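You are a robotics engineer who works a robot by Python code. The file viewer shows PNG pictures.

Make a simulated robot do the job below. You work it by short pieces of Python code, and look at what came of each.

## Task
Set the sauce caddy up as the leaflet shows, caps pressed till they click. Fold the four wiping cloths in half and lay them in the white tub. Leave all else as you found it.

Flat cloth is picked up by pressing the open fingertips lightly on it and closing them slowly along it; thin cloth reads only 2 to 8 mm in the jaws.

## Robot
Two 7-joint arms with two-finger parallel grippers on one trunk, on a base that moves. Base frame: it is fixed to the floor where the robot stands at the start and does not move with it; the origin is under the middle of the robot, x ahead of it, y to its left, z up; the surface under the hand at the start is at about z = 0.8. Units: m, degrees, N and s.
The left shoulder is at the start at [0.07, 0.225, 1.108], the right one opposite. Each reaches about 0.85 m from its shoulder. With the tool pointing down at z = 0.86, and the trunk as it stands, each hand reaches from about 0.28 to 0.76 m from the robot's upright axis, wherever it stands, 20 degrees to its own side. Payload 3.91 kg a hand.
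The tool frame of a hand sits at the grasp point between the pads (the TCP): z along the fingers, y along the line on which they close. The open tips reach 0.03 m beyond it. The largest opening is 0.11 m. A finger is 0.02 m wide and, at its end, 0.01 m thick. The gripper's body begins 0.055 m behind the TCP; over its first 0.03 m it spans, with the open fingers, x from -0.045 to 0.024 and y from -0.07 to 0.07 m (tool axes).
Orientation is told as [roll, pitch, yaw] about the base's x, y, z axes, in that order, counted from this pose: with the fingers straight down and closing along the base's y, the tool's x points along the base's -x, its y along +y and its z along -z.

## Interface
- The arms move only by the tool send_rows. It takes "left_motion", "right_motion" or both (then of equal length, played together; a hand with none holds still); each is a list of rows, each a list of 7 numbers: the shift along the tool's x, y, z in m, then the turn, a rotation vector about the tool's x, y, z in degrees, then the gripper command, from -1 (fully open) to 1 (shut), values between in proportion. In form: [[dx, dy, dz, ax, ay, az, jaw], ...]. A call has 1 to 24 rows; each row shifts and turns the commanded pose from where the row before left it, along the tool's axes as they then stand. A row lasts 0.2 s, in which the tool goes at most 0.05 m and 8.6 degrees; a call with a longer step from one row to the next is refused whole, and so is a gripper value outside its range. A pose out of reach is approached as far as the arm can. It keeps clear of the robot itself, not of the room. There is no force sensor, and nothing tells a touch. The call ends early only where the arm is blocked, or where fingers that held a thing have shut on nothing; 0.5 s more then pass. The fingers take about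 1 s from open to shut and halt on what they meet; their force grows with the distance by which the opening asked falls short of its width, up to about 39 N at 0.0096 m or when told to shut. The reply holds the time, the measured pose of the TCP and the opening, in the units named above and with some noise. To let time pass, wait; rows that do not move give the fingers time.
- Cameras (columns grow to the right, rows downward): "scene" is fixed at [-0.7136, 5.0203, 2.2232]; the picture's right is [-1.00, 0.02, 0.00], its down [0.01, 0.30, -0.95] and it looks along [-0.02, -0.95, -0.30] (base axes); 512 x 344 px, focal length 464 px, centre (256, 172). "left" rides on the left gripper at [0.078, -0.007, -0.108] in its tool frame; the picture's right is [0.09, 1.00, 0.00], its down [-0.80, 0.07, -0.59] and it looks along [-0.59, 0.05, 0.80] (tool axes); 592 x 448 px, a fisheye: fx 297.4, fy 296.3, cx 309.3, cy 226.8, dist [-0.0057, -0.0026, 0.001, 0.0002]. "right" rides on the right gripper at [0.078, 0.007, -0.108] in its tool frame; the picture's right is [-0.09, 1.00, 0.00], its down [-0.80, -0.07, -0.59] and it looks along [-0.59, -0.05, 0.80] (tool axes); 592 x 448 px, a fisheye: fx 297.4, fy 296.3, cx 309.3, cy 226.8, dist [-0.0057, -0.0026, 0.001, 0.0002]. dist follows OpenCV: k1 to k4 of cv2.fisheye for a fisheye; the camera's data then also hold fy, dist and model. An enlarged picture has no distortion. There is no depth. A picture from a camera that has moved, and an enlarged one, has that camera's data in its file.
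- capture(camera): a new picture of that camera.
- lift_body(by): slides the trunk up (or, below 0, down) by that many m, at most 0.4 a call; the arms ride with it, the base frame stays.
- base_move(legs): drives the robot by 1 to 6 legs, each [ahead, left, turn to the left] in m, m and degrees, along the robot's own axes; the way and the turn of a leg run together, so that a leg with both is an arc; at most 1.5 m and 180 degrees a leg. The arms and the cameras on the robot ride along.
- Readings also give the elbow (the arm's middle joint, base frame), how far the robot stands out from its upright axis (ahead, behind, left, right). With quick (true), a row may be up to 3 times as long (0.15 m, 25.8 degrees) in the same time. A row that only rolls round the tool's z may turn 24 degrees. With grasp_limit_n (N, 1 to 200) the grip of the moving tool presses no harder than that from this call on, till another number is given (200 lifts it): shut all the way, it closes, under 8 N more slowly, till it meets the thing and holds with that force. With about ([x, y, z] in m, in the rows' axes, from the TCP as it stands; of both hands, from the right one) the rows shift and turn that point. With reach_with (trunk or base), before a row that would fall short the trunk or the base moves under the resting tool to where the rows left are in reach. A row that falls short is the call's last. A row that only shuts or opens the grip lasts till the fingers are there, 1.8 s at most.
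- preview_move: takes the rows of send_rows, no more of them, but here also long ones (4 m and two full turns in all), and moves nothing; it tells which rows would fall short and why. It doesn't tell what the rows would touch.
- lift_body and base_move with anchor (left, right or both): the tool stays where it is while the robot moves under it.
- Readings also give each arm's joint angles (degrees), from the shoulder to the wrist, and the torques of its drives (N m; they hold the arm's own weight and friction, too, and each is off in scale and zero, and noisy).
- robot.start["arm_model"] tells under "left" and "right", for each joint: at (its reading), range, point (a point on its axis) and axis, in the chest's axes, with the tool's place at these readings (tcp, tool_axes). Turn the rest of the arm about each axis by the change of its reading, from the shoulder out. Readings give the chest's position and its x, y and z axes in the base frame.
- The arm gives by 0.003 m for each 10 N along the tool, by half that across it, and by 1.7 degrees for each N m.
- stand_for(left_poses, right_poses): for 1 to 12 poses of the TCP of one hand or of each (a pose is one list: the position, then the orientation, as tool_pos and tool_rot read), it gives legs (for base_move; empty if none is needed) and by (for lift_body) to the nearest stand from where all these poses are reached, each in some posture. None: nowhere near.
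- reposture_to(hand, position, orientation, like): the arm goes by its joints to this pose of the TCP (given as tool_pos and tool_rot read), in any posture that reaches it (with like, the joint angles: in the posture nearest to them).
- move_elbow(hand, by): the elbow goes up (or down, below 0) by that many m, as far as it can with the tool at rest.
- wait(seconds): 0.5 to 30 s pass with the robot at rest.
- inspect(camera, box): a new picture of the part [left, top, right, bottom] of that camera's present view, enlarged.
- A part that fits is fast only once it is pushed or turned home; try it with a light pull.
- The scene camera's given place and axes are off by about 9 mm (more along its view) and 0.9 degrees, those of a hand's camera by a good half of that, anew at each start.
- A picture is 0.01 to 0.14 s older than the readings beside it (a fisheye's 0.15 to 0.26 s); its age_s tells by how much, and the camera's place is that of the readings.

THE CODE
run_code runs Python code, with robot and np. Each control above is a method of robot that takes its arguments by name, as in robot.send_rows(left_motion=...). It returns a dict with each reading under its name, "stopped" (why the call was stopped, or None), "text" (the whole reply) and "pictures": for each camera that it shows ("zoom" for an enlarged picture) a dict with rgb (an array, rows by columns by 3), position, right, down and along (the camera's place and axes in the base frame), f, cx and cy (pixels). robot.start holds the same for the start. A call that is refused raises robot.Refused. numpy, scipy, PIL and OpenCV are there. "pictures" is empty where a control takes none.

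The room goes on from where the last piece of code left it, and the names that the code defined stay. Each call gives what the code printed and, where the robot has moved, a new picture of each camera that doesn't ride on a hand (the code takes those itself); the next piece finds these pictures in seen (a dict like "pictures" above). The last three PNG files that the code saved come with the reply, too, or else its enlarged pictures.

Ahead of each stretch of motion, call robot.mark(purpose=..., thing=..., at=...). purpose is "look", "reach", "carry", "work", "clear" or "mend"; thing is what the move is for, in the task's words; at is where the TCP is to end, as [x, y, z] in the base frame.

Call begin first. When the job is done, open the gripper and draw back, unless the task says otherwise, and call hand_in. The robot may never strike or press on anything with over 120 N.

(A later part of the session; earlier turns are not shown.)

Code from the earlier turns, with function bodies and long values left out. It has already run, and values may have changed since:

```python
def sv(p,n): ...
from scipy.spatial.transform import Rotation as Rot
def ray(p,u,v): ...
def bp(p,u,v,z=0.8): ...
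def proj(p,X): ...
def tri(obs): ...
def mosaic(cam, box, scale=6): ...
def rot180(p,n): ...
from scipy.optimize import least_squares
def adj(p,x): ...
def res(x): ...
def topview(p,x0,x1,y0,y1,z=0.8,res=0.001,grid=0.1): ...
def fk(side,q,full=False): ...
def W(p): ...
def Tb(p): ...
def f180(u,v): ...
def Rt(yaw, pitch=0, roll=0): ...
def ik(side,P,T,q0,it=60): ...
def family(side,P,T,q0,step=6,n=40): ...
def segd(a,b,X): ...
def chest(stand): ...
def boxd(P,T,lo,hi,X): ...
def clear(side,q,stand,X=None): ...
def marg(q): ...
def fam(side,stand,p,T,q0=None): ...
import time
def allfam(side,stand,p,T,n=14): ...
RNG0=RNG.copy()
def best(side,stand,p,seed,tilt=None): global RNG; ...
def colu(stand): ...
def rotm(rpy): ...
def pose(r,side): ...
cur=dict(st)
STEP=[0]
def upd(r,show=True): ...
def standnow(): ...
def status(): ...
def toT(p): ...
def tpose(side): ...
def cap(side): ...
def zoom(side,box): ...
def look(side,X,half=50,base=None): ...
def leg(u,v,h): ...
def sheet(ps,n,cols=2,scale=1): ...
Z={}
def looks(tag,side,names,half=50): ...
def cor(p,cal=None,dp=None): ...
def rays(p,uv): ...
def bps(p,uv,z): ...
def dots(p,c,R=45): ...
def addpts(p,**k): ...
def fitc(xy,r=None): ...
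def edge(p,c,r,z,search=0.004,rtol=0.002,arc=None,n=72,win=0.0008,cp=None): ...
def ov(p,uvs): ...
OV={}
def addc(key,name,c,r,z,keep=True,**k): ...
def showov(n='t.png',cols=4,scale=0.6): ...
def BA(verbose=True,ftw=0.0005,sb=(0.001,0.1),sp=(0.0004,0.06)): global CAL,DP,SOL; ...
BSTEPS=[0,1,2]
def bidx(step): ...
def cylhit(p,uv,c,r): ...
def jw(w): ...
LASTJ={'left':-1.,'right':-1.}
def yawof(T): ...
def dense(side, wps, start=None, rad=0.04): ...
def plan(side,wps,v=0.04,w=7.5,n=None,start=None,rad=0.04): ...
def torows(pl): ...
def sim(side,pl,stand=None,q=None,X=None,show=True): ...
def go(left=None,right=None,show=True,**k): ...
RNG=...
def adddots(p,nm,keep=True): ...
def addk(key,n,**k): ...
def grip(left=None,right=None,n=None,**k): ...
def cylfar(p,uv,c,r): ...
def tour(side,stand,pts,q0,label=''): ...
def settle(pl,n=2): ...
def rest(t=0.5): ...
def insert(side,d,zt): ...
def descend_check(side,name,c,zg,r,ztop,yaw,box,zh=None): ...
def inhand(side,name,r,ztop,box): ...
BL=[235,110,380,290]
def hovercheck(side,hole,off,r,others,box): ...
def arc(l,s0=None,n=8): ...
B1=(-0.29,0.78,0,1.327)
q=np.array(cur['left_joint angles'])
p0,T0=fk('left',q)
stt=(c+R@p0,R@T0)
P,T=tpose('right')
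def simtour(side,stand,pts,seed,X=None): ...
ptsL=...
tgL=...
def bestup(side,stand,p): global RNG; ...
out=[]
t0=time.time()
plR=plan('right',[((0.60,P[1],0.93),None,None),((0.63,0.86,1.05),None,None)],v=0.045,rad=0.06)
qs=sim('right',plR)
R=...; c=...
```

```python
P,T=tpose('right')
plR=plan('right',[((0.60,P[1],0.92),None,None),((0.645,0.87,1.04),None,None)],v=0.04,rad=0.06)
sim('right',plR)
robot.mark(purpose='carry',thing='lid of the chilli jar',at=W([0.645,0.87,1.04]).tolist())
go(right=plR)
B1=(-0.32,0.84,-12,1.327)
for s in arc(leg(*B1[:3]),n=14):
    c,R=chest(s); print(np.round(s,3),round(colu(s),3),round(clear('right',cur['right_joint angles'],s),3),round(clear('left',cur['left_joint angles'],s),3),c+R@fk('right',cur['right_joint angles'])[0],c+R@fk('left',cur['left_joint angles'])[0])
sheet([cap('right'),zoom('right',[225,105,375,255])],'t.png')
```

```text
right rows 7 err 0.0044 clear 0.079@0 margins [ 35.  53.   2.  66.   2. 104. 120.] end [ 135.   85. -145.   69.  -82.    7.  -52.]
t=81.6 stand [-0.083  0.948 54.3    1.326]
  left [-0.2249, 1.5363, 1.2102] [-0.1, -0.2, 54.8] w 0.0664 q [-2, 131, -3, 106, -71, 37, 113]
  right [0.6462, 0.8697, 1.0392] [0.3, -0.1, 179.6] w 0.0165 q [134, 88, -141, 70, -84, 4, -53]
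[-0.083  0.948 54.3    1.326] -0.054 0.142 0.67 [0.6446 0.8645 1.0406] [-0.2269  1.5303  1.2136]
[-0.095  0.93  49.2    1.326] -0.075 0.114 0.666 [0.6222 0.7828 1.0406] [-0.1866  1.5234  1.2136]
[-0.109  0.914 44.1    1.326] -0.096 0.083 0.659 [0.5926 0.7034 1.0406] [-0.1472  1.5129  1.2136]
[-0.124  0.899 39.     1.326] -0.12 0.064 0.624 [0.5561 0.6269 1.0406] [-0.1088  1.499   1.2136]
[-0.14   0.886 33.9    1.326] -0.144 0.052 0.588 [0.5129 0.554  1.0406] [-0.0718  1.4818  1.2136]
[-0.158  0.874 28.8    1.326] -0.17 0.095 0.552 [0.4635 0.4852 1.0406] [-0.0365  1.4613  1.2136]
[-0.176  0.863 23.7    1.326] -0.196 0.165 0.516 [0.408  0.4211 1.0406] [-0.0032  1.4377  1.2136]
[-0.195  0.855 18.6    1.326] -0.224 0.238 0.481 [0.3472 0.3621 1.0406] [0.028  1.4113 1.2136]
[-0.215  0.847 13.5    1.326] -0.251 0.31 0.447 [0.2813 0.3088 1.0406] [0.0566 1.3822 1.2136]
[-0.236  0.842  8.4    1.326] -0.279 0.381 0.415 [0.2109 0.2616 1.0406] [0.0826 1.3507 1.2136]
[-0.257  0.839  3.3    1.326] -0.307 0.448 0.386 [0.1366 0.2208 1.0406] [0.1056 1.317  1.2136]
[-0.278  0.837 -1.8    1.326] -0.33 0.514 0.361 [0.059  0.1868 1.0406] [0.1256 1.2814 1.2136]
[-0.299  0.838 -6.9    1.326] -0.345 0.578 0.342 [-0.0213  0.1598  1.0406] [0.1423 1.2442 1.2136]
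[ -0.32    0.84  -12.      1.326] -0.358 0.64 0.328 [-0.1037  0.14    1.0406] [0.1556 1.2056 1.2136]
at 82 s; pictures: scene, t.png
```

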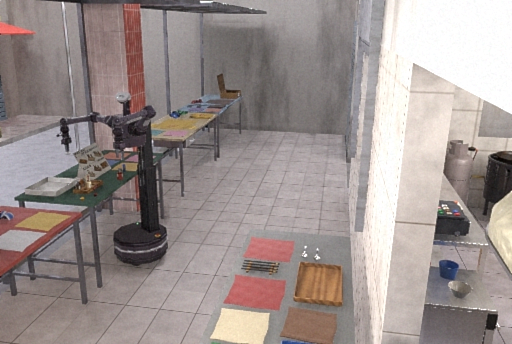

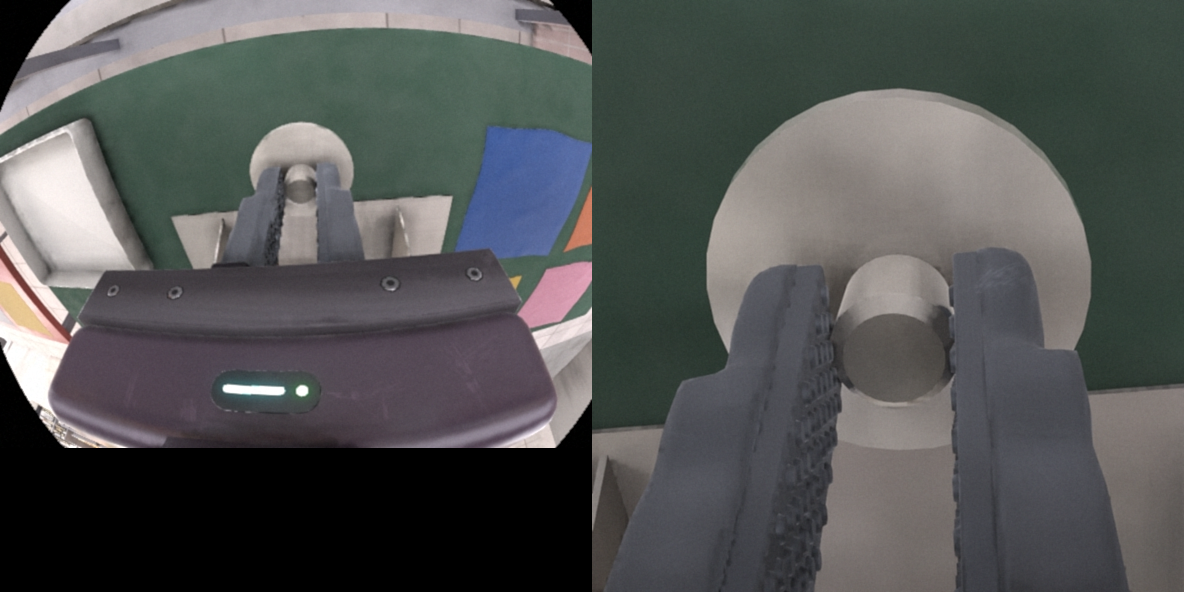

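```python
CV={'a':cap('right')}
l1=[0,0,-24.0]
for s in arc(l1,n=6): print(np.round(s,3),round(colu(s),3),round(clear('right',cur['right_joint angles'],s),3))
robot.mark(purpose='reach',thing='picks tube, pepper shaker and chilli jar',at=W([0.14,0.7325,0.95]).tolist())
upd(robot.base_move(legs=[l1])); BSTEPS.append(STEP[0])
CV['b']=cap('right')
l2=leg(*B1[:3]); cl=min(clear('right',cur['right_joint angles'],s) for s in arc(l2,n=12)); print(l2,cl)
assert cl>0.05
upd(robot.base_move(legs=[l2])); BSTEPS.append(STEP[0])
CV['c']=cap('right'); CV['d']=cap('left')
sheet([CV['b'],CV['c'],CV['d']],'t.png')
```

```text
[-0.083  0.948 54.3    1.326] -0.054 0.142
[-0.083  0.948 49.5    1.326] -0.062 0.127
[-0.083  0.948 44.7    1.326] -0.07 0.107
[-0.083  0.948 39.9    1.326] -0.077 0.09
[-0.083  0.948 35.1    1.326] -0.085 0.081
[-0.083  0.948 30.3    1.326] -0.093 0.076
t=83.4 stand [-0.086  0.951 30.9    1.326]
  left [0.0194, 1.545, 1.2097] [-0.1, -0.1, 31.5] w 0.0664 q [-2, 131, -3, 106, -71, 37, 113]
  right [0.5563, 0.5886, 1.0401] [0.3, 0.0, 156.3] w 0.0165 q [134, 87, -141, 70, -84, 4, -53]
[-0.2546051113238153, -0.07318220769679695, -42.9] 0.06945562937169937
t=86.3 stand [ -0.318   0.834 -11.4     1.326]
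  left [0.1594, 1.205, 1.2102] [0.0, -0.2, -10.9] w 0.0664 q [-2, 131, -3, 106, -71, 37, 113]
  right [-0.0889, 0.1368, 1.0397] [0.2, -0.1, 113.9] w 0.0165 q [134, 87, -141, 70, -84, 4, -53]
at 86 s; pictures: scene, t.png
```

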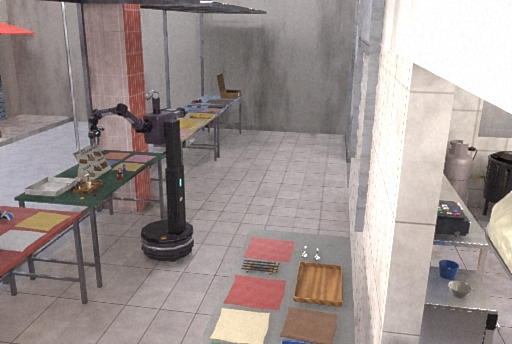

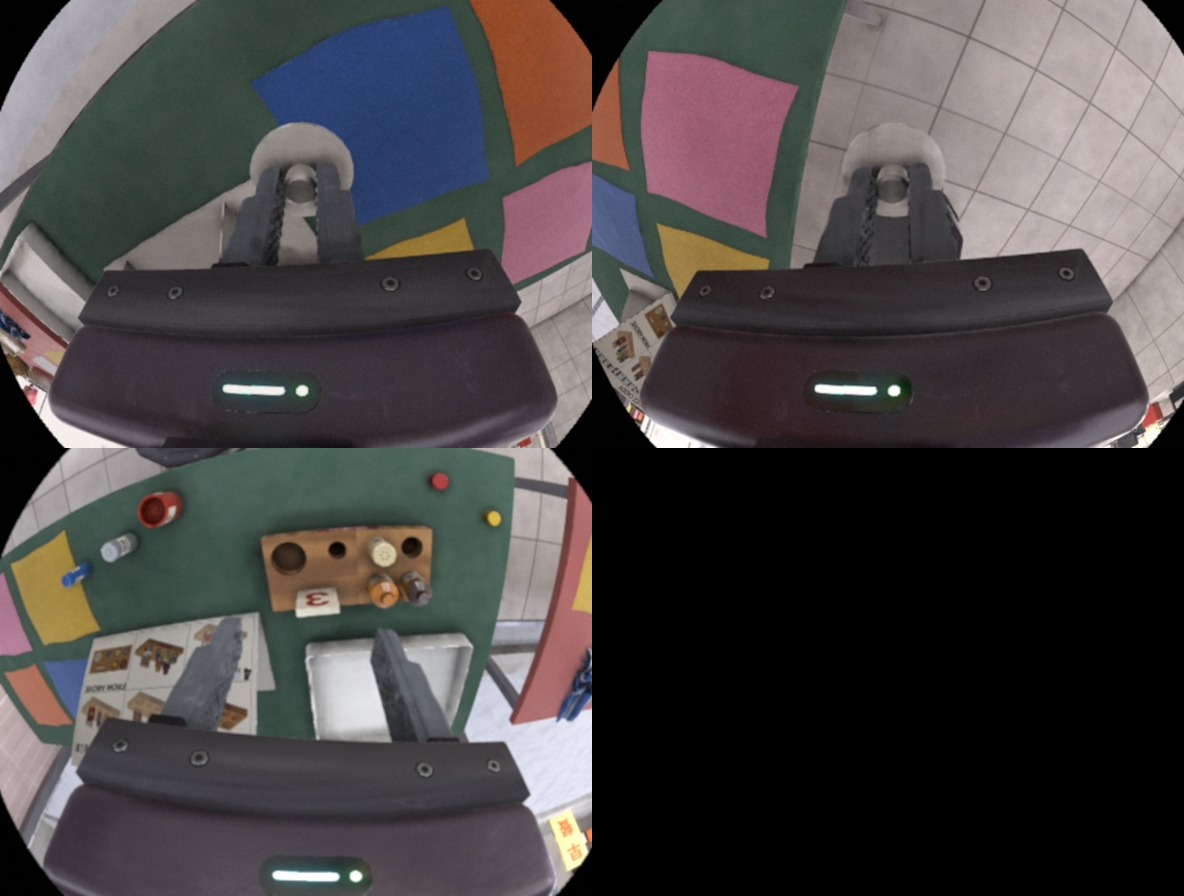

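```python
stand=standnow(); c,R=chest(stand)
def pickq(side,p,T,seed,stand=None):
    c,R=chest(stand or standnow()); F=family(side,R.T@(np.array(p)-c),R.T@T,seed)
    F=[q for q in F if q[2]<-80 and q[5]>-45]
    return max(F,key=lambda q:marg(q)[:6].min())
ph=(0.1186,0.866,0.99)
qt=pickq('left',ph,Rt(-131),[100,20,-120,90,-60,5,40]); print(qt.round(0))
q0=np.array(cur['left_joint angles'])
for f in np.linspace(0,1,11):
    q=q0+f*(qt-q0); p,T=fk('left',q); print(c+R@p,(R@T)[:,2].round(2),round(clear('left',q,stand),3))
ptsL=[(ph,-131),((0.119,0.866,0.875),-131),((0.119,0.866,0.99),-131),((0.197,1.371,1.01),-45),((0.197,1.371,0.883),-45),((0.197,1.371,0.99),-45),((0.14,0.7325,0.96),-70),((0.14,0.7325,0.875),-70),((0.198,1.246,1.0),-79),((0.198,1.246,0.883),-79),((0.0755,0.964,0.95),-106),((0.0755,0.964,0.865),-106),((0.205,1.166,0.873),-135)]
simtour('left',stand,ptsL,qt)
```

```text
[ 105.   29. -124.  109.  -61.    5.   48.]
[0.1545 1.2051 1.2134] [ 0.01 -0.   -1.  ] 0.328
[0.1396 1.2263 1.1722] [ 0.03 -0.14 -0.99] 0.328
[0.1314 1.2135 1.1217] [ 0.04 -0.28 -0.96] 0.309
[0.1305 1.1703 1.0741] [ 0.02 -0.41 -0.91] 0.262
[0.1324 1.1053 1.038 ] [-0.03 -0.5  -0.87] 0.211
[0.1314 1.0304 1.0164] [-0.1  -0.54 -0.83] 0.192
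[0.1238 0.9582 1.006 ] [-0.17 -0.53 -0.83] 0.191
[0.111  0.9    1.0008] [-0.22 -0.47 -0.86] 0.2
[0.0996 0.8636 0.9956] [-0.22 -0.34 -0.91] 0.208
[0.0993 0.8525 0.9899] [-0.15 -0.18 -0.97] 0.208
[0.1186 0.866  0.99  ] [-0. -0. -1.] 0.196
start [ 105.   29. -124.  109.  -61.    5.   48.]
left rows 5 err 0.0000 clear 0.142@5 margins [ 65.  46.  17.  35.  23. 110. 124.] end [  91.   23. -130.   97.  -51.   -3.   43.]
left rows 5 err 0.0000 clear 0.142@0 margins [ 65.  46.  17.  35.  23. 110. 124.] end [ 105.   29. -124.  109.  -61.    5.   48.]
left rows 15 err 0.0000 clear 0.159@7 margins [ 49.  52.   8.  30.  10. 100. 122.] end [ 117.   77. -139.   65.  -72.   15.   44.]
left rows 5 err 0.0000 clear 0.266@5 margins [ 53.  70.   7.  55.  12.  90. 116.] end [  90.   67. -139.   57.  -46.   25.   56.]
left rows 5 err 0.0000 clear 0.266@0 margins [ 56.  71.   6.  55.  16.  90. 116.] end [ 114.   76. -141.   65.  -68.   17.   46.]
left rows 18 err 0.0000 clear 0.141@8 margins [53. 28.  6. 37. 15. 98. 62.] end [  95.    5. -118.   82.  -64.    9.  110.]
left rows 4 err 0.0000 clear 0.114@4 margins [ 75.  24.  24.  62.  20. 106.  62.] end [  86.    1. -123.   72.  -57.    6.  106.]
left rows 15 err 0.0000 clear 0.114@1 margins [ 47.  24.   2.  41.  16. 105.  66.] end [ 123.   74. -145.   87.  -68.   10.   34.]
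left rows 5 err 0.0000 clear 0.153@5 margins [ 47.  73.   2.  57.  16. 102. 133.] end [ 100.   65. -145.   79.  -46.   13.   39.]
left rows 10 err 0.0000 clear 0.123@3 margins [ 63.  69.   2.  23.  27. 102. 108.] end [ 105.   46. -134.  121.  -57.   -7.   64.]
left rows 4 err 0.0000 clear 0.172@4 margins [ 65.  64.  10.  23.  27. 103. 108.] end [  93.   41. -137.  111.  -46.  -12.   60.]
left rows 8 err 0.0000 clear 0.073@8 margins [ 70.  64.   2.  33.  38. 103. 112.] end [  99.   56. -145.   84.  -43.   10.   -4.]
at 86 s; pictures: none, as the robot has not moved
```

```python
robot.mark(purpose='reach',thing='pepper shaker',at=W([0.1186,0.866,0.875]).tolist())
upd(robot.reposture_to(hand='left',position=W(ph).tolist(),orientation=[0,0,-141],like=qt.tolist()),False); rest()
s=STEP[0]; a=looks(s,'left',['pep','blue','jar'],50)
x3=addc((s,'l','pep'),'top',SOL['pep'][:2],0.018,0.871,keep=False,search=0.006,rtol=0.0003,win=0.0004); print(SOL['pep'])
OV[0]=(cap('left'),[]); showov('t.png',2,1)
```

```text
t=91.6 stand [ -0.318   0.834 -11.4     1.326]
  left [0.1187, 0.8655, 0.99] [-0.2, 0.2, -131.1] w 0.0664 q [104, 30, -120, 110, -64, 3, 48]
  right [-0.0885, 0.1364, 1.0393] [0.2, -0.1, 113.9] w 0.0165 q [134, 88, -141, 70, -85, 3, -53]
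(39, 'l', 'pep') top [0.116, 0.8656, 0.018] 71
[0.1186 0.8659 0.8731]
at 92 s; pictures: scene, t.png
```

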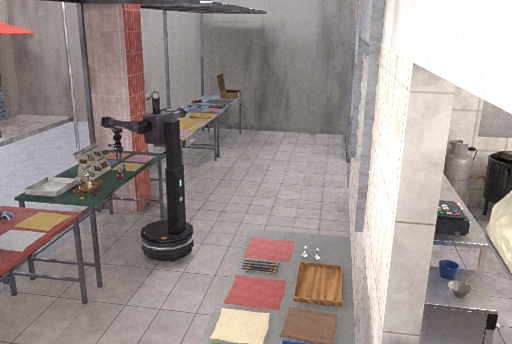

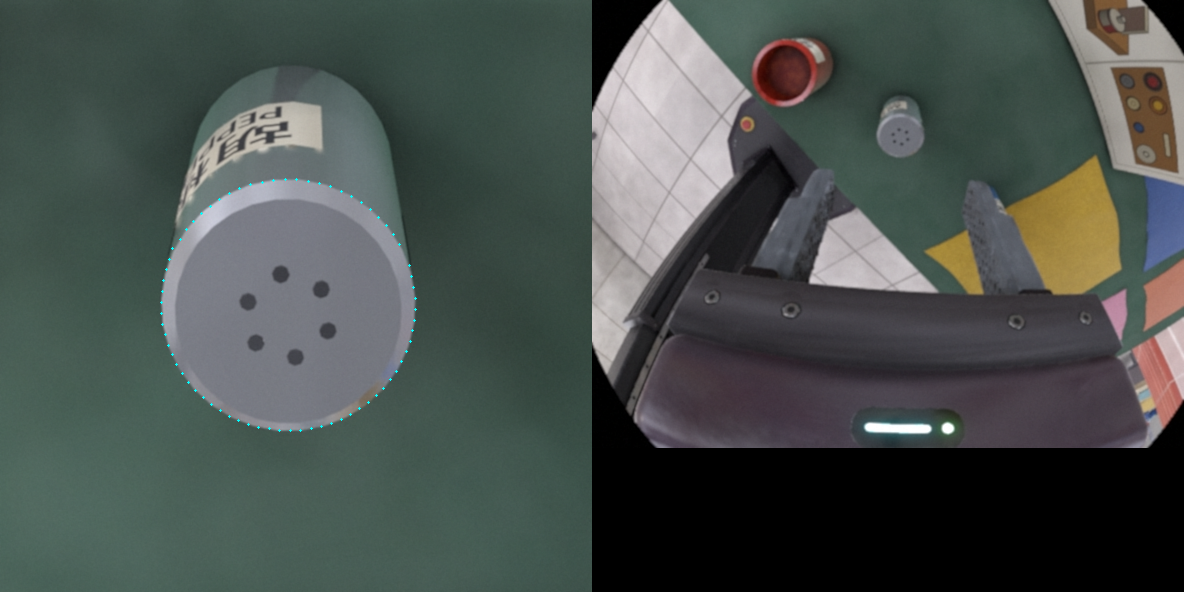

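```python
e=descend_check('left','pep',x3[:2]+[0.0005,0],0.875,0.018,0.871,-131,BL)
assert e<0.003
grip(left=1,n=22); off=inhand('left','pep',0.018,0.871,BL); showov('t2.png',2,1)
assert 0.032<cur['left_grip_width']<0.038
P,T=tpose('left'); h=SOL['hpep']; Tt=Rt(-45); tp=np.array([h[0],h[1],0.839])-Tt@off
plL=plan('left',[((P[0],P[1],0.975),None,None),((0.125,1.3,0.985),Rt(-58),None),((tp[0],tp[1],0.985),Tt,None),(tp,None,None)],rad=0.035)
sim('left',plL); pv=robot.preview_move(left_motion=torows(plL))['text']; print(pv)
assert pv.startswith('every')
robot.mark(purpose='carry',thing='pepper shaker to its hole in the caddy',at=W([tp[0],tp[1],0.883]).tolist())
go(left=plL,show=False); rest()
d=hovercheck('left','hpep',off,0.018,[],[235,85,380,235])
```

```text
left rows 7 err 0.0000 clear 0.145@7 margins [ 67.  47.  20.  35.  20. 110. 125.] end [  89.   24. -127.   97.  -53.   -5.   42.]
(40, 'l', 'pep') top [0.1163, 0.8658, 0.018] 69
TCP [0.116  0.8656 0.8752] off [0.0004 0.0002]
t=95.9 stand [ -0.318   0.834 -11.4     1.326]
  left [0.1161, 0.8655, 0.8751] [-0.1, -0.3, -131.1] w 0.0351 q [88, 26, -124, 98, -55, -6, 41]
  right [-0.0884, 0.1365, 1.0394] [0.2, -0.1, 113.9] w 0.0165 q [135, 88, -141, 71, -85, 3, -53]
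(41, 'l', 'pep') top [0.1147, 0.8663, 0.018] 63
(41, 'l', 'pep') bot [0.1149, 0.8661, 0.0181] 72
in hand [ 0.0001 -0.0011  0.0751] top [-0.0003 -0.0016  0.0041]
left rows 19 err 0.0000 clear 0.145@0 margins [ 57.  49.  14.  28.   7.  94. 122.] end [  93.   71. -133.   59.  -55.   21.   50.]
every row is in reach
t=101.1 stand [ -0.318   0.834 -11.4     1.327]
  left [0.196, 1.3727, 0.9139] [0.3, -0.3, -44.8] w 0.0351 q [87, 75, -120, 60, -59, 15, 46]
  right [-0.0884, 0.1377, 1.0401] [0.3, 0.0, 113.9] w 0.0165 q [135, 88, -141, 70, -84, 4, -53]
(43, 'l', 'held') bot [0.1959, 1.3728, 0.0181] 72
   foot by hand [0.1957 1.372  0.8388]
(43, 'l', 'held') hpep [0.1982, 1.3708, 0.0189] 66
   was [0.1974 1.371  0.832  0.0193]
corr [ 0.0023 -0.0019]
at 101 s; pictures: scene, t2.png, t.png
```

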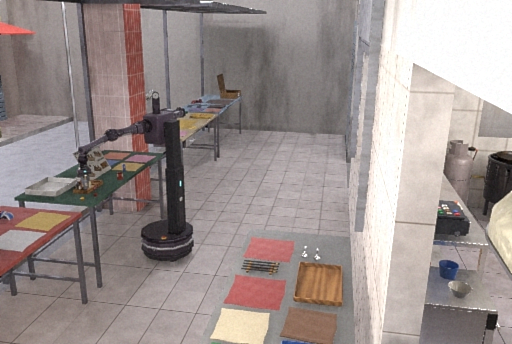

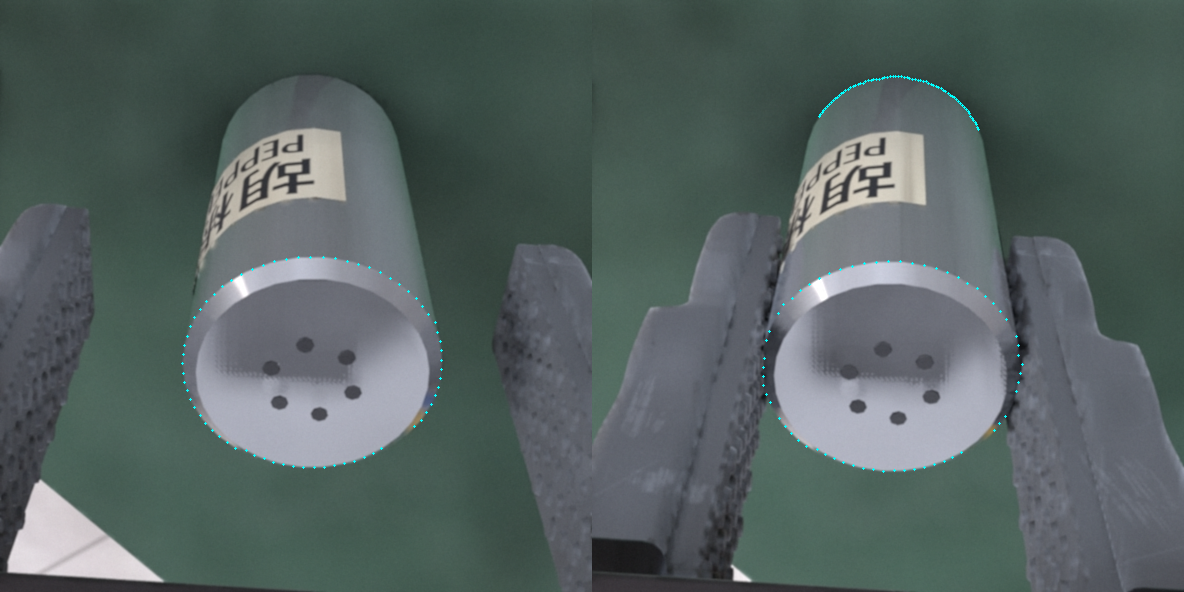

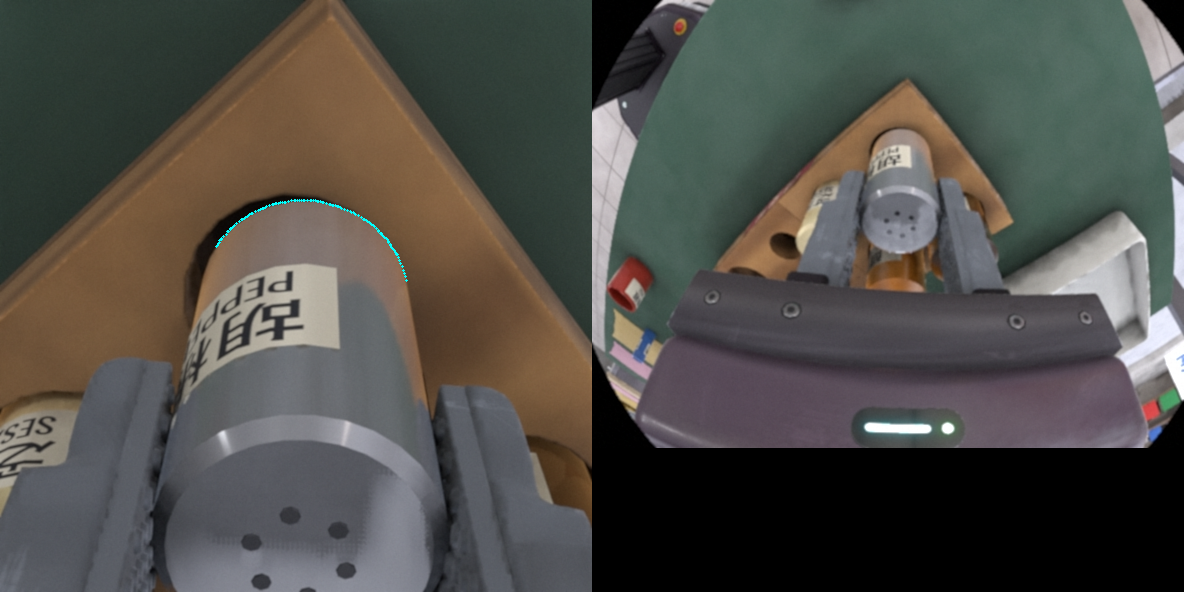

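```python
q=cor(Z[43,'l','held'])
X=bps(q,[(184,310),(183,290),(188,262),(204,235),(222,217),(250,200),(285,194)],0.832); 
s_=least_squares(lambda x:np.linalg.norm(X[:,:2]-x,axis=1)-0.0193,SOL['hpep'][:2]); print(s_.x,s_.fun)
looks(43,'left',['hblue'],40); x=addk((43,'l','hblue'),'hblue',keep=False,search=0.005); print('shift',x[:2]-SOL['hblue'][:2])
x=addc((43,'l','held'),'hpep',s_.x,0.0193,0.832,keep=False,search=0.001,rtol=0.0001,arc=(140,225),win=0.0005)
c4=np.array([SOL['c1'][0]+SOL['c3'][0]-SOL['c2'][0],SOL['c1'][1]+SOL['c3'][1]-SOL['c2'][1]]); print('corner',c4,bp(q,329,8,z=0.832))
showov('t.png',2,1)
```

```text
[0.1961 1.3694] [ 0.     -0.      0.0001 -0.0001 -0.0001  0.0001 -0.    ]
(43, 'l', 'hblue') hblue [0.1968, 1.2446, 0.0153] 55
shift [-0.0009 -0.0014]
(43, 'l', 'held') hpep [0.1974, 1.3693, 0.0202] 39
corner [0.1655 1.4066] [0.1636 1.4048 0.832 ]
at 101 s; pictures: t.png
```

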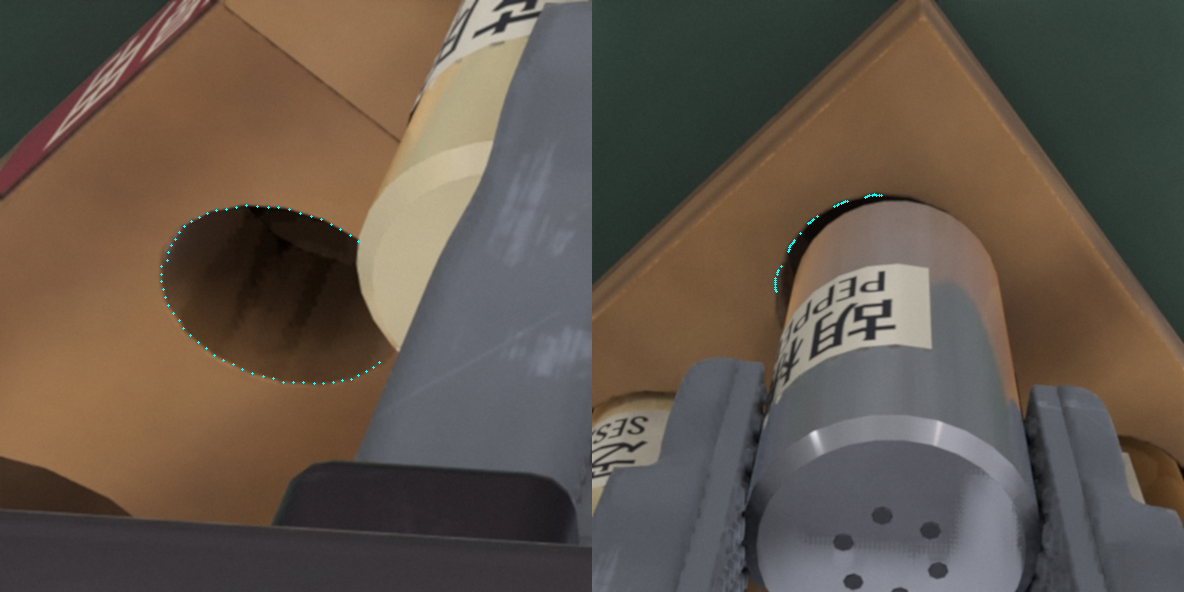

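```python
def insert(side,d,zt):
    P,T=tpose(side); tq0=np.array(cur[side+'_joint torques']); a=np.array([P[0]+d[0],P[1]+d[1],P[2]-0.002])
    pl=[(P,T,LASTJ[side])]+plan(side,[((a[0],a[1],zt),None,None)],v=0.009,start=(a,T))
    go(**{side:pl})
    print('short of aim by %.4f'%(tpose(side)[0][2]-zt),'dtorque',(np.array(cur[side+'_joint torques'])-tq0).round(1))
    return tpose(side)[0][2]-zt
e=insert('left',(0.0003,-0.0033),0.8822)
assert e<0.004
z1=zoom('left',[235,85,380,265])
robot.mark(purpose='clear',thing='pepper shaker',at=W([0.197,1.37,0.97]).tolist())
grip(left=jw(0.048))
P,T=tpose('left'); bl=np.array([0.139,0.732])
plL=plan('left',[((P[0],P[1],0.975),None,None),((0.15,1.15,0.985),Rt(-55),None),((*bl,0.945),Rt(-70),jw(0.056))],rad=0.04,v=0.045)
sim('left',plL); pv=robot.preview_move(left_motion=torows(plL))['text']; print(pv); assert pv.startswith('every')
robot.mark(purpose='reach',thing='picks tube',at=W([*bl,0.875]).tolist())
go(left=plL,show=False); rest()
s=STEP[0]; a=looks(s,'left',['blue'],50)
x3=addc((s,'l','blue'),'top',bl,0.014,0.871,keep=False,search=0.006,rtol=0.0005,win=0.0004)
OV[0]=(cap('left'),[]); OV[1]=(z1,[]); showov('t.png',3,0.8)
```

```text
t=102.5 stand [ -0.318   0.834 -11.4     1.327]
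  left [0.1964, 1.369, 0.883] [0.2, -0.2, -44.8] w 0.0351 q [81, 72, -120, 57, -54, 17, 49]
  right [-0.0884, 0.1376, 1.0401] [0.3, 0.0, 113.9] w 0.0165 q [135, 88, -141, 70, -84, 4, -53]
short of aim by 0.0008 dtorque [-0.8  1.5 -1.1 -0.5  0.2  0.1  0. ]
t=103.3 stand [ -0.318   0.834 -11.4     1.327]
  left [0.1967, 1.3683, 0.8822] [0.1, -0.2, -44.8] w 0.0481 q [80, 72, -120, 57, -54, 17, 49]
  right [-0.0883, 0.1377, 1.0399] [0.3, 0.0, 113.9] w 0.0165 q [134, 88, -141, 70, -84, 4, -53]
left rows 18 err 0.0000 clear 0.149@18 margins [71. 30. 27. 35. 11. 96. 67.] end [  86.    7. -108.   79.  -71.    0.  104.]
every row is in reach
t=108.4 stand [ -0.318   0.834 -11.4     1.327]
  left [0.139, 0.7327, 0.9446] [-0.2, -0.1, -69.8] w 0.0542 q [87, 8, -108, 81, -70, 0, 105]
  right [-0.0883, 0.1363, 1.0393] [0.2, -0.1, 113.9] w 0.0165 q [132, 88, -138, 71, -85, 3, -53]
(47, 'l', 'blue') top [0.1389, 0.7315, 0.014] 72
at 108 s; pictures: scene, t.png
```

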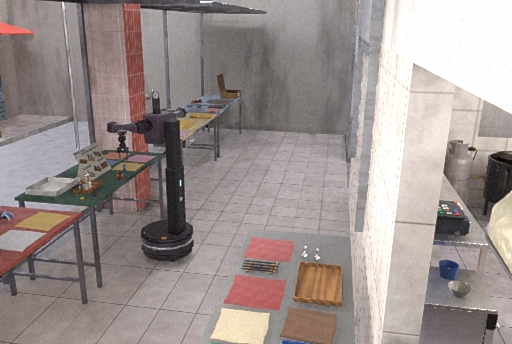

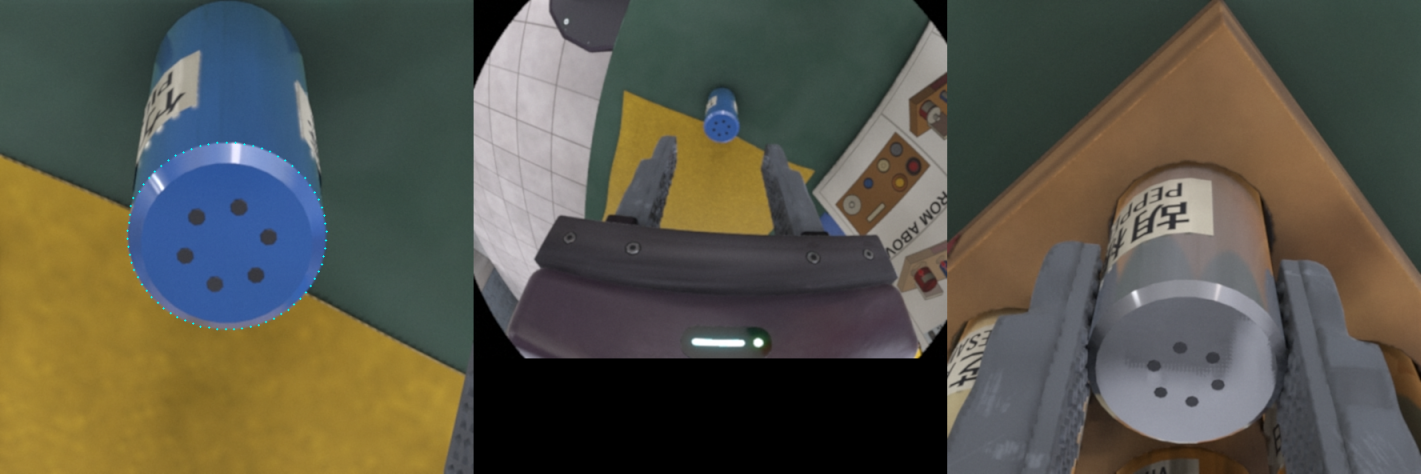

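```python
def hovercheck(side,hole,off,r,others,box,hc=None):
    s=STEP[0]; P,T=tpose(side); foot=P+T@off; a=yawof(T)+180
    Z[s,side[0],'held']=zoom(side,box); looks(s,side,others,55); sh=[]
    for n in others:
        if (s,side[0],n) in Z: x=addk((s,side[0],n),n,keep=False,search=0.005); sh.append(x[:2]-SOL[n][:2]); print('   shift',sh[-1])
    xb=addc((s,side[0],'held'),'bot',foot[:2],r,foot[2],keep=False,search=0.0012,rtol=0.0001,win=0.0004,arc=(a-60,a+60)); print('   foot by hand',foot)
    h=SOL[hole]; hc=h[:2]+np.mean(sh,0) if sh else hc
    xh=addc((s,side[0],'held'),hole,hc,h[3],h[2],keep=False,search=0.0012,rtol=0.0001,arc=(a-70,a+70),win=0.0004); print('   expected',hc)
    OV[0]=(cap(side),[]); showov('t.png',2,1)
    print('corr',xh[:2]-xb[:2],'or',hc-xb[:2]); return xh[:2]-xb[:2]
e=descend_check('left','blue',x3[:2],0.875,0.014,0.871,-70,BL)
assert e<0.003
grip(left=1,n=22); off=inhand('left','blue',0.014,0.871,BL); OV.clear()
assert 0.024<cur['left_grip_width']<0.030
P,T=tpose('left'); h=np.array([0.1968,1.2446]); Tt=Rt(-79); tp=np.array([h[0],h[1],0.839])-Tt@off
plL=plan('left',[((P[0],P[1],0.975),None,None),((0.165,1.15,0.985),Rt(-77),None),((tp[0],tp[1],0.985),Tt,None),(tp,None,None)],rad=0.035)
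sim('left',plL); pv=robot.preview_move(left_motion=torows(plL))['text']; print(pv)
assert pv.startswith('every')
robot.mark(purpose='carry',thing='picks tube to its hole in the caddy',at=W([tp[0],tp[1],0.883]).tolist())
go(left=plL,show=False); rest()
d=hovercheck('left','hblue',off,0.014,[],[235,85,380,235],hc=h)
```

```text
left rows 5 err 0.0000 clear 0.115@5 margins [ 83.  26.  33.  65.  14. 113.  68.] end [  80.    3. -114.   70.  -64.   -2.  100.]
(48, 'l', 'blue') top [0.1375, 0.7334, 0.0136] 69
TCP [0.1393 0.7317 0.8754] off [-0.0017  0.0017]
t=111.5 stand [ -0.318   0.834 -11.4     1.327]
  left [0.1393, 0.7317, 0.8756] [0.2, 0.0, -70.2] w 0.027 q [80, 4, -114, 72, -64, -2, 101]
  right [-0.0884, 0.1363, 1.0393] [0.2, -0.1, 113.9] w 0.0165 q [132, 88, -138, 71, -85, 3, -53]
(49, 'l', 'blue') top [0.1382, 0.7317, 0.014] 56
(49, 'l', 'blue') bot [0.1384, 0.7317, 0.014] 72
in hand [ 0.0003 -0.0011  0.0756] top [ 0.0004 -0.001   0.0046]
left rows 19 err 0.0000 clear 0.115@0 margins [ 67.  26.  22.  36.  12. 109.  67.] end [  93.   72. -125.   80.  -59.    6.   32.]
every row is in reach
t=116.3 stand [ -0.318   0.834 -11.4     1.327]
  left [0.1982, 1.2453, 0.9153] [0.0, 0.1, -79.0] w 0.0267 q [94, 73, -124, 82, -60, 5, 32]
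  right [-0.0884, 0.1373, 1.0398] [0.3, -0.1, 113.9] w 0.0165 q [131, 88, -138, 70, -84, 4, -53]
(51, 'l', 'held') bot [0.197, 1.2453, 0.0141] 62
   foot by hand [0.197  1.2455 0.8397]
(51, 'l', 'held') hblue [0.1958, 1.2447, 0.0153] 70
   expected [0.1968 1.2446]
corr [-0.0012 -0.0006] or [-0.0002 -0.0007]
at 116 s; pictures: scene, t.png
```

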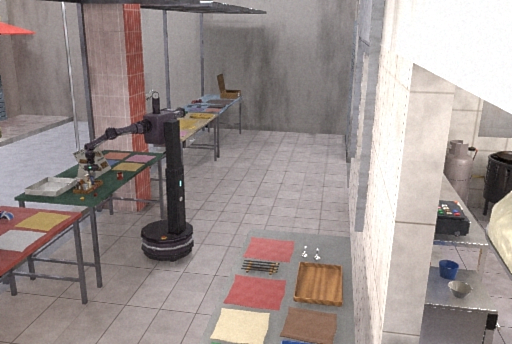

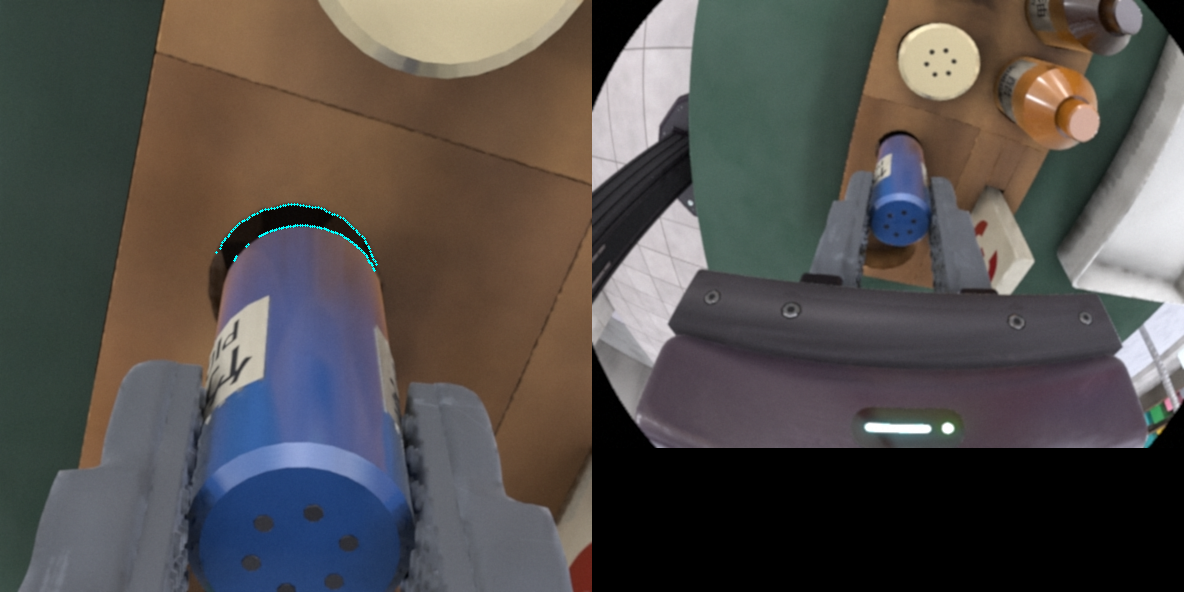

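```python
e=insert('left',(-0.0012,-0.0006),0.8826)
assert e<0.004
z1=zoom('left',[235,85,380,265])
robot.mark(purpose='clear',thing='picks tube',at=W([0.197,1.245,0.96]).tolist())
grip(left=jw(0.042))
P,T=tpose('left'); jc=np.array([0.0735,0.9635])
plL=plan('left',[((P[0],P[1],0.965),None,None),((0.10,1.02,0.96),Rt(-100),jw(0.085)),((*jc,0.93),Rt(-106.5),jw(0.088))],rad=0.04,v=0.042)
sim('left',plL); pv=robot.preview_move(left_motion=torows(plL))['text']; print(pv); assert pv.startswith('every')
robot.mark(purpose='reach',thing='chilli jar',at=W([*jc,0.864]).tolist())
go(left=plL,show=False); rest()
s=STEP[0]; a=looks(s,'left',['jar'],65)
x3=addc((s,'l','jar'),'top',jc,0.028,0.858,keep=False,search=0.006,rtol=0.0005,win=0.0004)
xi=addc((s,'l','jar'),'in',x3[:2],0.023,0.858,keep=False,search=0.001,rtol=0.002,win=0.0004)
OV[0]=(cap('left'),[]); OV[1]=(z1,[]); showov('t.png',3,0.8)
```

```text
t=117.6 stand [ -0.318   0.834 -11.4     1.327]
  left [0.1963, 1.2449, 0.8835] [-0.1, 0.1, -79.0] w 0.0267 q [88, 70, -124, 79, -54, 6, 33]
  right [-0.0886, 0.1373, 1.0398] [0.3, -0.1, 113.9] w 0.0165 q [131, 88, -138, 70, -84, 4, -53]
short of aim by 0.0009 dtorque [-0.8  0.4 -0.9 -0.4  0.1  0.1  0. ]
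t=118.6 stand [ -0.318   0.834 -11.4     1.327]
  left [0.1969, 1.2442, 0.8825] [-0.1, 0.2, -79.0] w 0.0418 q [88, 70, -124, 79, -54, 6, 33]
  right [-0.0886, 0.1372, 1.0398] [0.3, -0.1, 113.9] w 0.0165 q [131, 88, -138, 70, -84, 4, -53]
left rows 11 err 0.0000 clear 0.150@5 margins [ 70.  71.  23.  25.  15. 102. 113.] end [  91.   51. -120.  118.  -63.  -13.   59.]
every row is in reach
t=122.0 stand [ -0.318   0.834 -11.4     1.328]
  left [0.073, 0.963, 0.9301] [0.0, 0.1, -106.5] w 0.0887 q [90, 52, -118, 119, -65, -14, 60]
  right [-0.0887, 0.1367, 1.0396] [0.3, -0.1, 113.9] w 0.0165 q [130, 88, -136, 70, -84, 3, -53]
(55, 'l', 'jar') top [0.0731, 0.9635, 0.028] 63
(55, 'l', 'jar') in [0.0731, 0.9635, 0.0239] 71
at 122 s; pictures: scene, t.png
```

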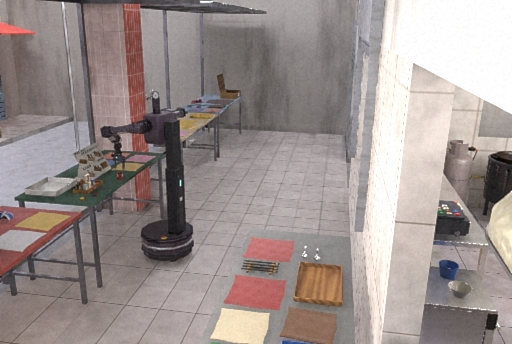

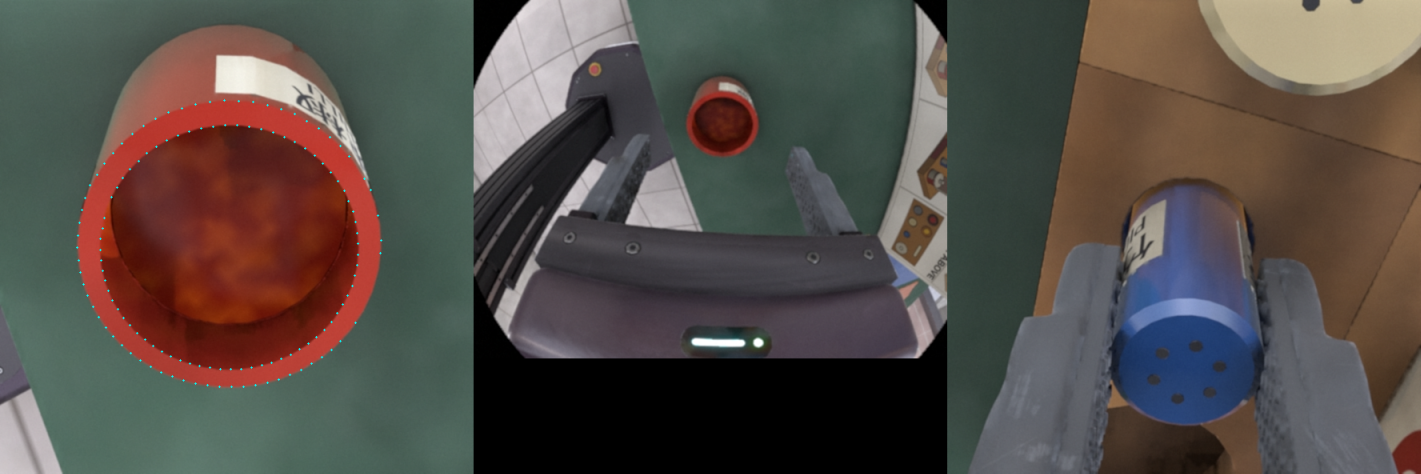

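```python
BJ=[220,105,395,285]
e=descend_check('left','jar',x3[:2],0.864,0.028,0.858,-106.5,BJ)
assert e<0.003
grip(left=1,n=25); off=inhand('left','jar',0.028,0.858,BJ); OV.clear()
assert 0.052<cur['left_grip_width']<0.058
P,T=tpose('left'); h=SOL['hjar'][:2]+[-0.0019,-0.0012]; Tt=Rt(-135); tp=np.array([h[0],h[1],0.840])-Tt@off
plL=plan('left',[((P[0],P[1],0.935),None,None),((tp[0],tp[1],0.94),Tt,None),(tp,None,None)],rad=0.03,v=0.032)
sim('left',plL); pv=robot.preview_move(left_motion=torows(plL))['text']; print(pv)
assert pv.startswith('every')
robot.mark(purpose='carry',thing='chilli jar to its hole in the caddy',at=W([tp[0],tp[1],0.872]).tolist())
go(left=plL,show=False); rest()
d=hovercheck('left','hjar',off,0.028,[],[225,80,390,245],hc=h)
```

```text
left rows 5 err 0.0000 clear 0.174@5 margins [ 81.  70.  26.  26.  20.  98. 113.] end [  81.   47. -121.  109.  -55.  -17.   53.]
(56, 'l', 'jar') top [0.0734, 0.9645, 0.0275] 60
TCP [0.0732 0.963  0.864 ] off [0.0002 0.0014]
t=125.3 stand [ -0.318   0.834 -11.4     1.326]
  left [0.0735, 0.9637, 0.8645] [0.1, -0.3, -106.5] w 0.0554 q [82, 48, -121, 111, -55, -18, 54]
  right [-0.0887, 0.1366, 1.0395] [0.2, -0.1, 113.9] w 0.0165 q [130, 88, -136, 70, -85, 3, -53]
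(57, 'l', 'jar') top [0.0719, 0.9639, 0.0281] 61
(57, 'l', 'jar') bot [0.0722, 0.9638, 0.028] 72
in hand [ 0.     -0.0013  0.0645] top [-0.0002 -0.0016  0.0065]
left rows 12 err 0.0000 clear 0.087@12 margins [ 72.  71.  21.  26.  20.  98. 115.] end [  93.   64. -126.   86.  -57.    4.  -11.]
every row is in reach
t=129.4 stand [ -0.318   0.834 -11.4     1.326]
  left [0.2036, 1.1633, 0.9046] [0.1, 0.2, -135.0] w 0.0554 q [90, 66, -122, 88, -59, 1, -12]
  right [-0.0885, 0.1371, 1.0398] [0.3, -0.1, 113.9] w 0.0165 q [130, 88, -136, 70, -85, 3, -53]
(59, 'l', 'held') bot [0.2024, 1.164, 0.0281] 72
   foot by hand [0.2029 1.1644 0.8401]
(59, 'l', 'held') hjar [0.2023, 1.1662, 0.0289] 60
   expected [0.2029 1.1649]
corr [-0.0001  0.0021] or [0.0005 0.0009]
at 129 s; pictures: scene, t.png
```

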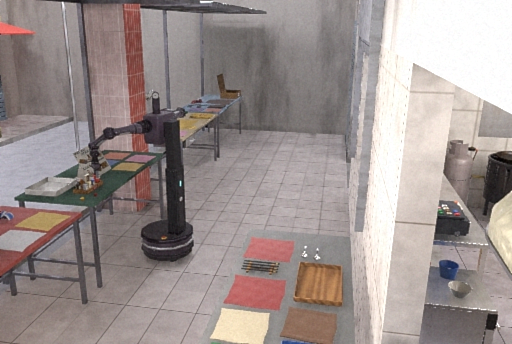

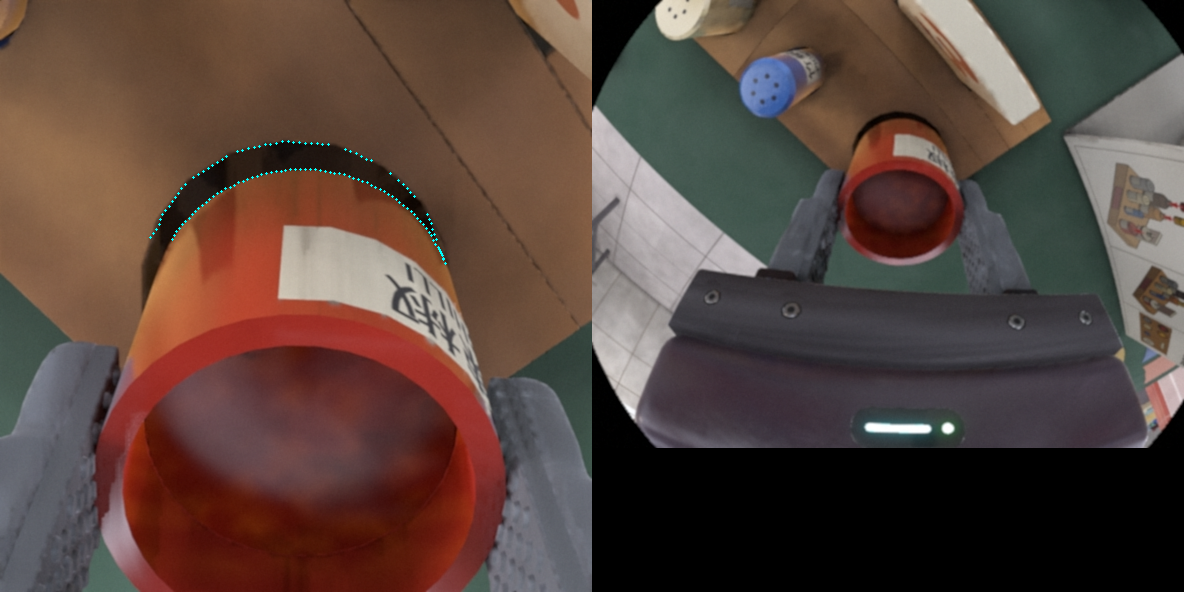

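```python
e=insert('left',(-0.0002,0.0018),0.8715)
assert e<0.004
z1=zoom('left',BJ)
robot.mark(purpose='clear',thing='chilli jar',at=W([0.2,1.16,0.99]).tolist())
grip(left=jw(0.072))
P,T=tpose('left')
plL=plan('left',[((P[0],P[1],0.94),None,None),((0.185,1.125,0.99),Rt(-110),jw(0.056))],v=0.04,rad=0.03); sim('left',plL)
go(left=plL,show=False)
B2=(-0.30,1.16,0,1.327)
for s in arc(leg(*B2[:3]),n=5):
    c,R=chest(s); print(np.round(s,3),round(clear('right',cur['right_joint angles'],s),3),round(clear('left',cur['left_joint angles'],s),3),c+R@fk('right',cur['right_joint angles'])[0],c+R@fk('left',cur['left_joint angles'])[0])
sheet([z1,cap('left')],'t.png')
c,R=chest(B2); q=np.array(cur['right_joint angles']); p0,T0=fk('right',q)
for y in(125,160,180,-135):
    plR=plan('right',[((0.19,1.05,1.0),Rt(y),None),((0.204,1.166,0.94),None,None)],start=(c+R@p0,R@T0)); sim('right',plR,stand=B2)
```

```text
t=130.9 stand [ -0.318   0.834 -11.4     1.327]
  left [0.2033, 1.1652, 0.8724] [0.0, 0.2, -135.0] w 0.0554 q [86, 64, -122, 84, -54, 2, -12]
  right [-0.0886, 0.137, 1.0398] [0.2, -0.1, 113.9] w 0.0165 q [130, 88, -136, 70, -85, 3, -53]
short of aim by 0.0009 dtorque [-1.6  0.3 -1.5  0.1  0.   0.1  0. ]
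t=131.7 stand [ -0.318   0.834 -11.4     1.326]
  left [0.2031, 1.1651, 0.8708] [-0.1, 0.2, -135.0] w 0.0722 q [85, 63, -122, 84, -54, 1, -12]
  right [-0.0883, 0.137, 1.0397] [0.3, -0.1, 113.9] w 0.0165 q [130, 88, -136, 70, -85, 3, -53]
left rows 7 err 0.0000 clear 0.074@0 margins [ 72.  77.  25.  45.  11. 113. 152.] end [  98.   70. -114.   99.  -73.    0.   20.]
[ -0.318   0.834 -11.4     1.328] 0.636 0.137 [-0.0934  0.1372  1.0412] [0.1813 1.1247 0.9943]
[-0.307  0.915 -8.55   1.328] 0.54 0.179 [-0.0485  0.2302  1.0412] [0.1767 1.2301 0.9943]
[-0.301  0.997 -5.7    1.328] 0.447 0.263 [-0.0083  0.3253  1.0412] [0.167  1.3352 0.9943]
[-0.298  1.078 -2.85   1.328] 0.364 0.351 [0.0271 0.4223 1.0412] [0.152  1.4397 0.9943]
[-0.3    1.16   0.     1.328] 0.294 0.449 [0.0577 0.5209 1.0412] [0.1318 1.5432 0.9943]
right rows 19 err 0.0064 clear 0.123@16 margins [ 33.  23.   2.  36.  -0. 101. 119.] end [  94.   -0. -123.   71.  -59.   14.   39.]
right rows 19 err 0.0064 clear 0.123@19 margins [ 33.  22.   2.  36.  -0. 100. 119.] end [  95.   -1. -125.   72.  -58.   15.    5.]
right rows 19 err 0.0064 clear 0.129@18 margins [ 33.  22.   2.  36.  -0.  99. 119.] end [  96.   -1. -126.   72.  -57.   16.  -14.]
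right rows 19 err 0.0064 clear 0.105@19 margins [ 33.  21.   2.  36.  -0.  98. 111.] end [  97.   -2. -128.   73.  -55.   17.  -57.]
at 134 s; pictures: scene, t.png
```

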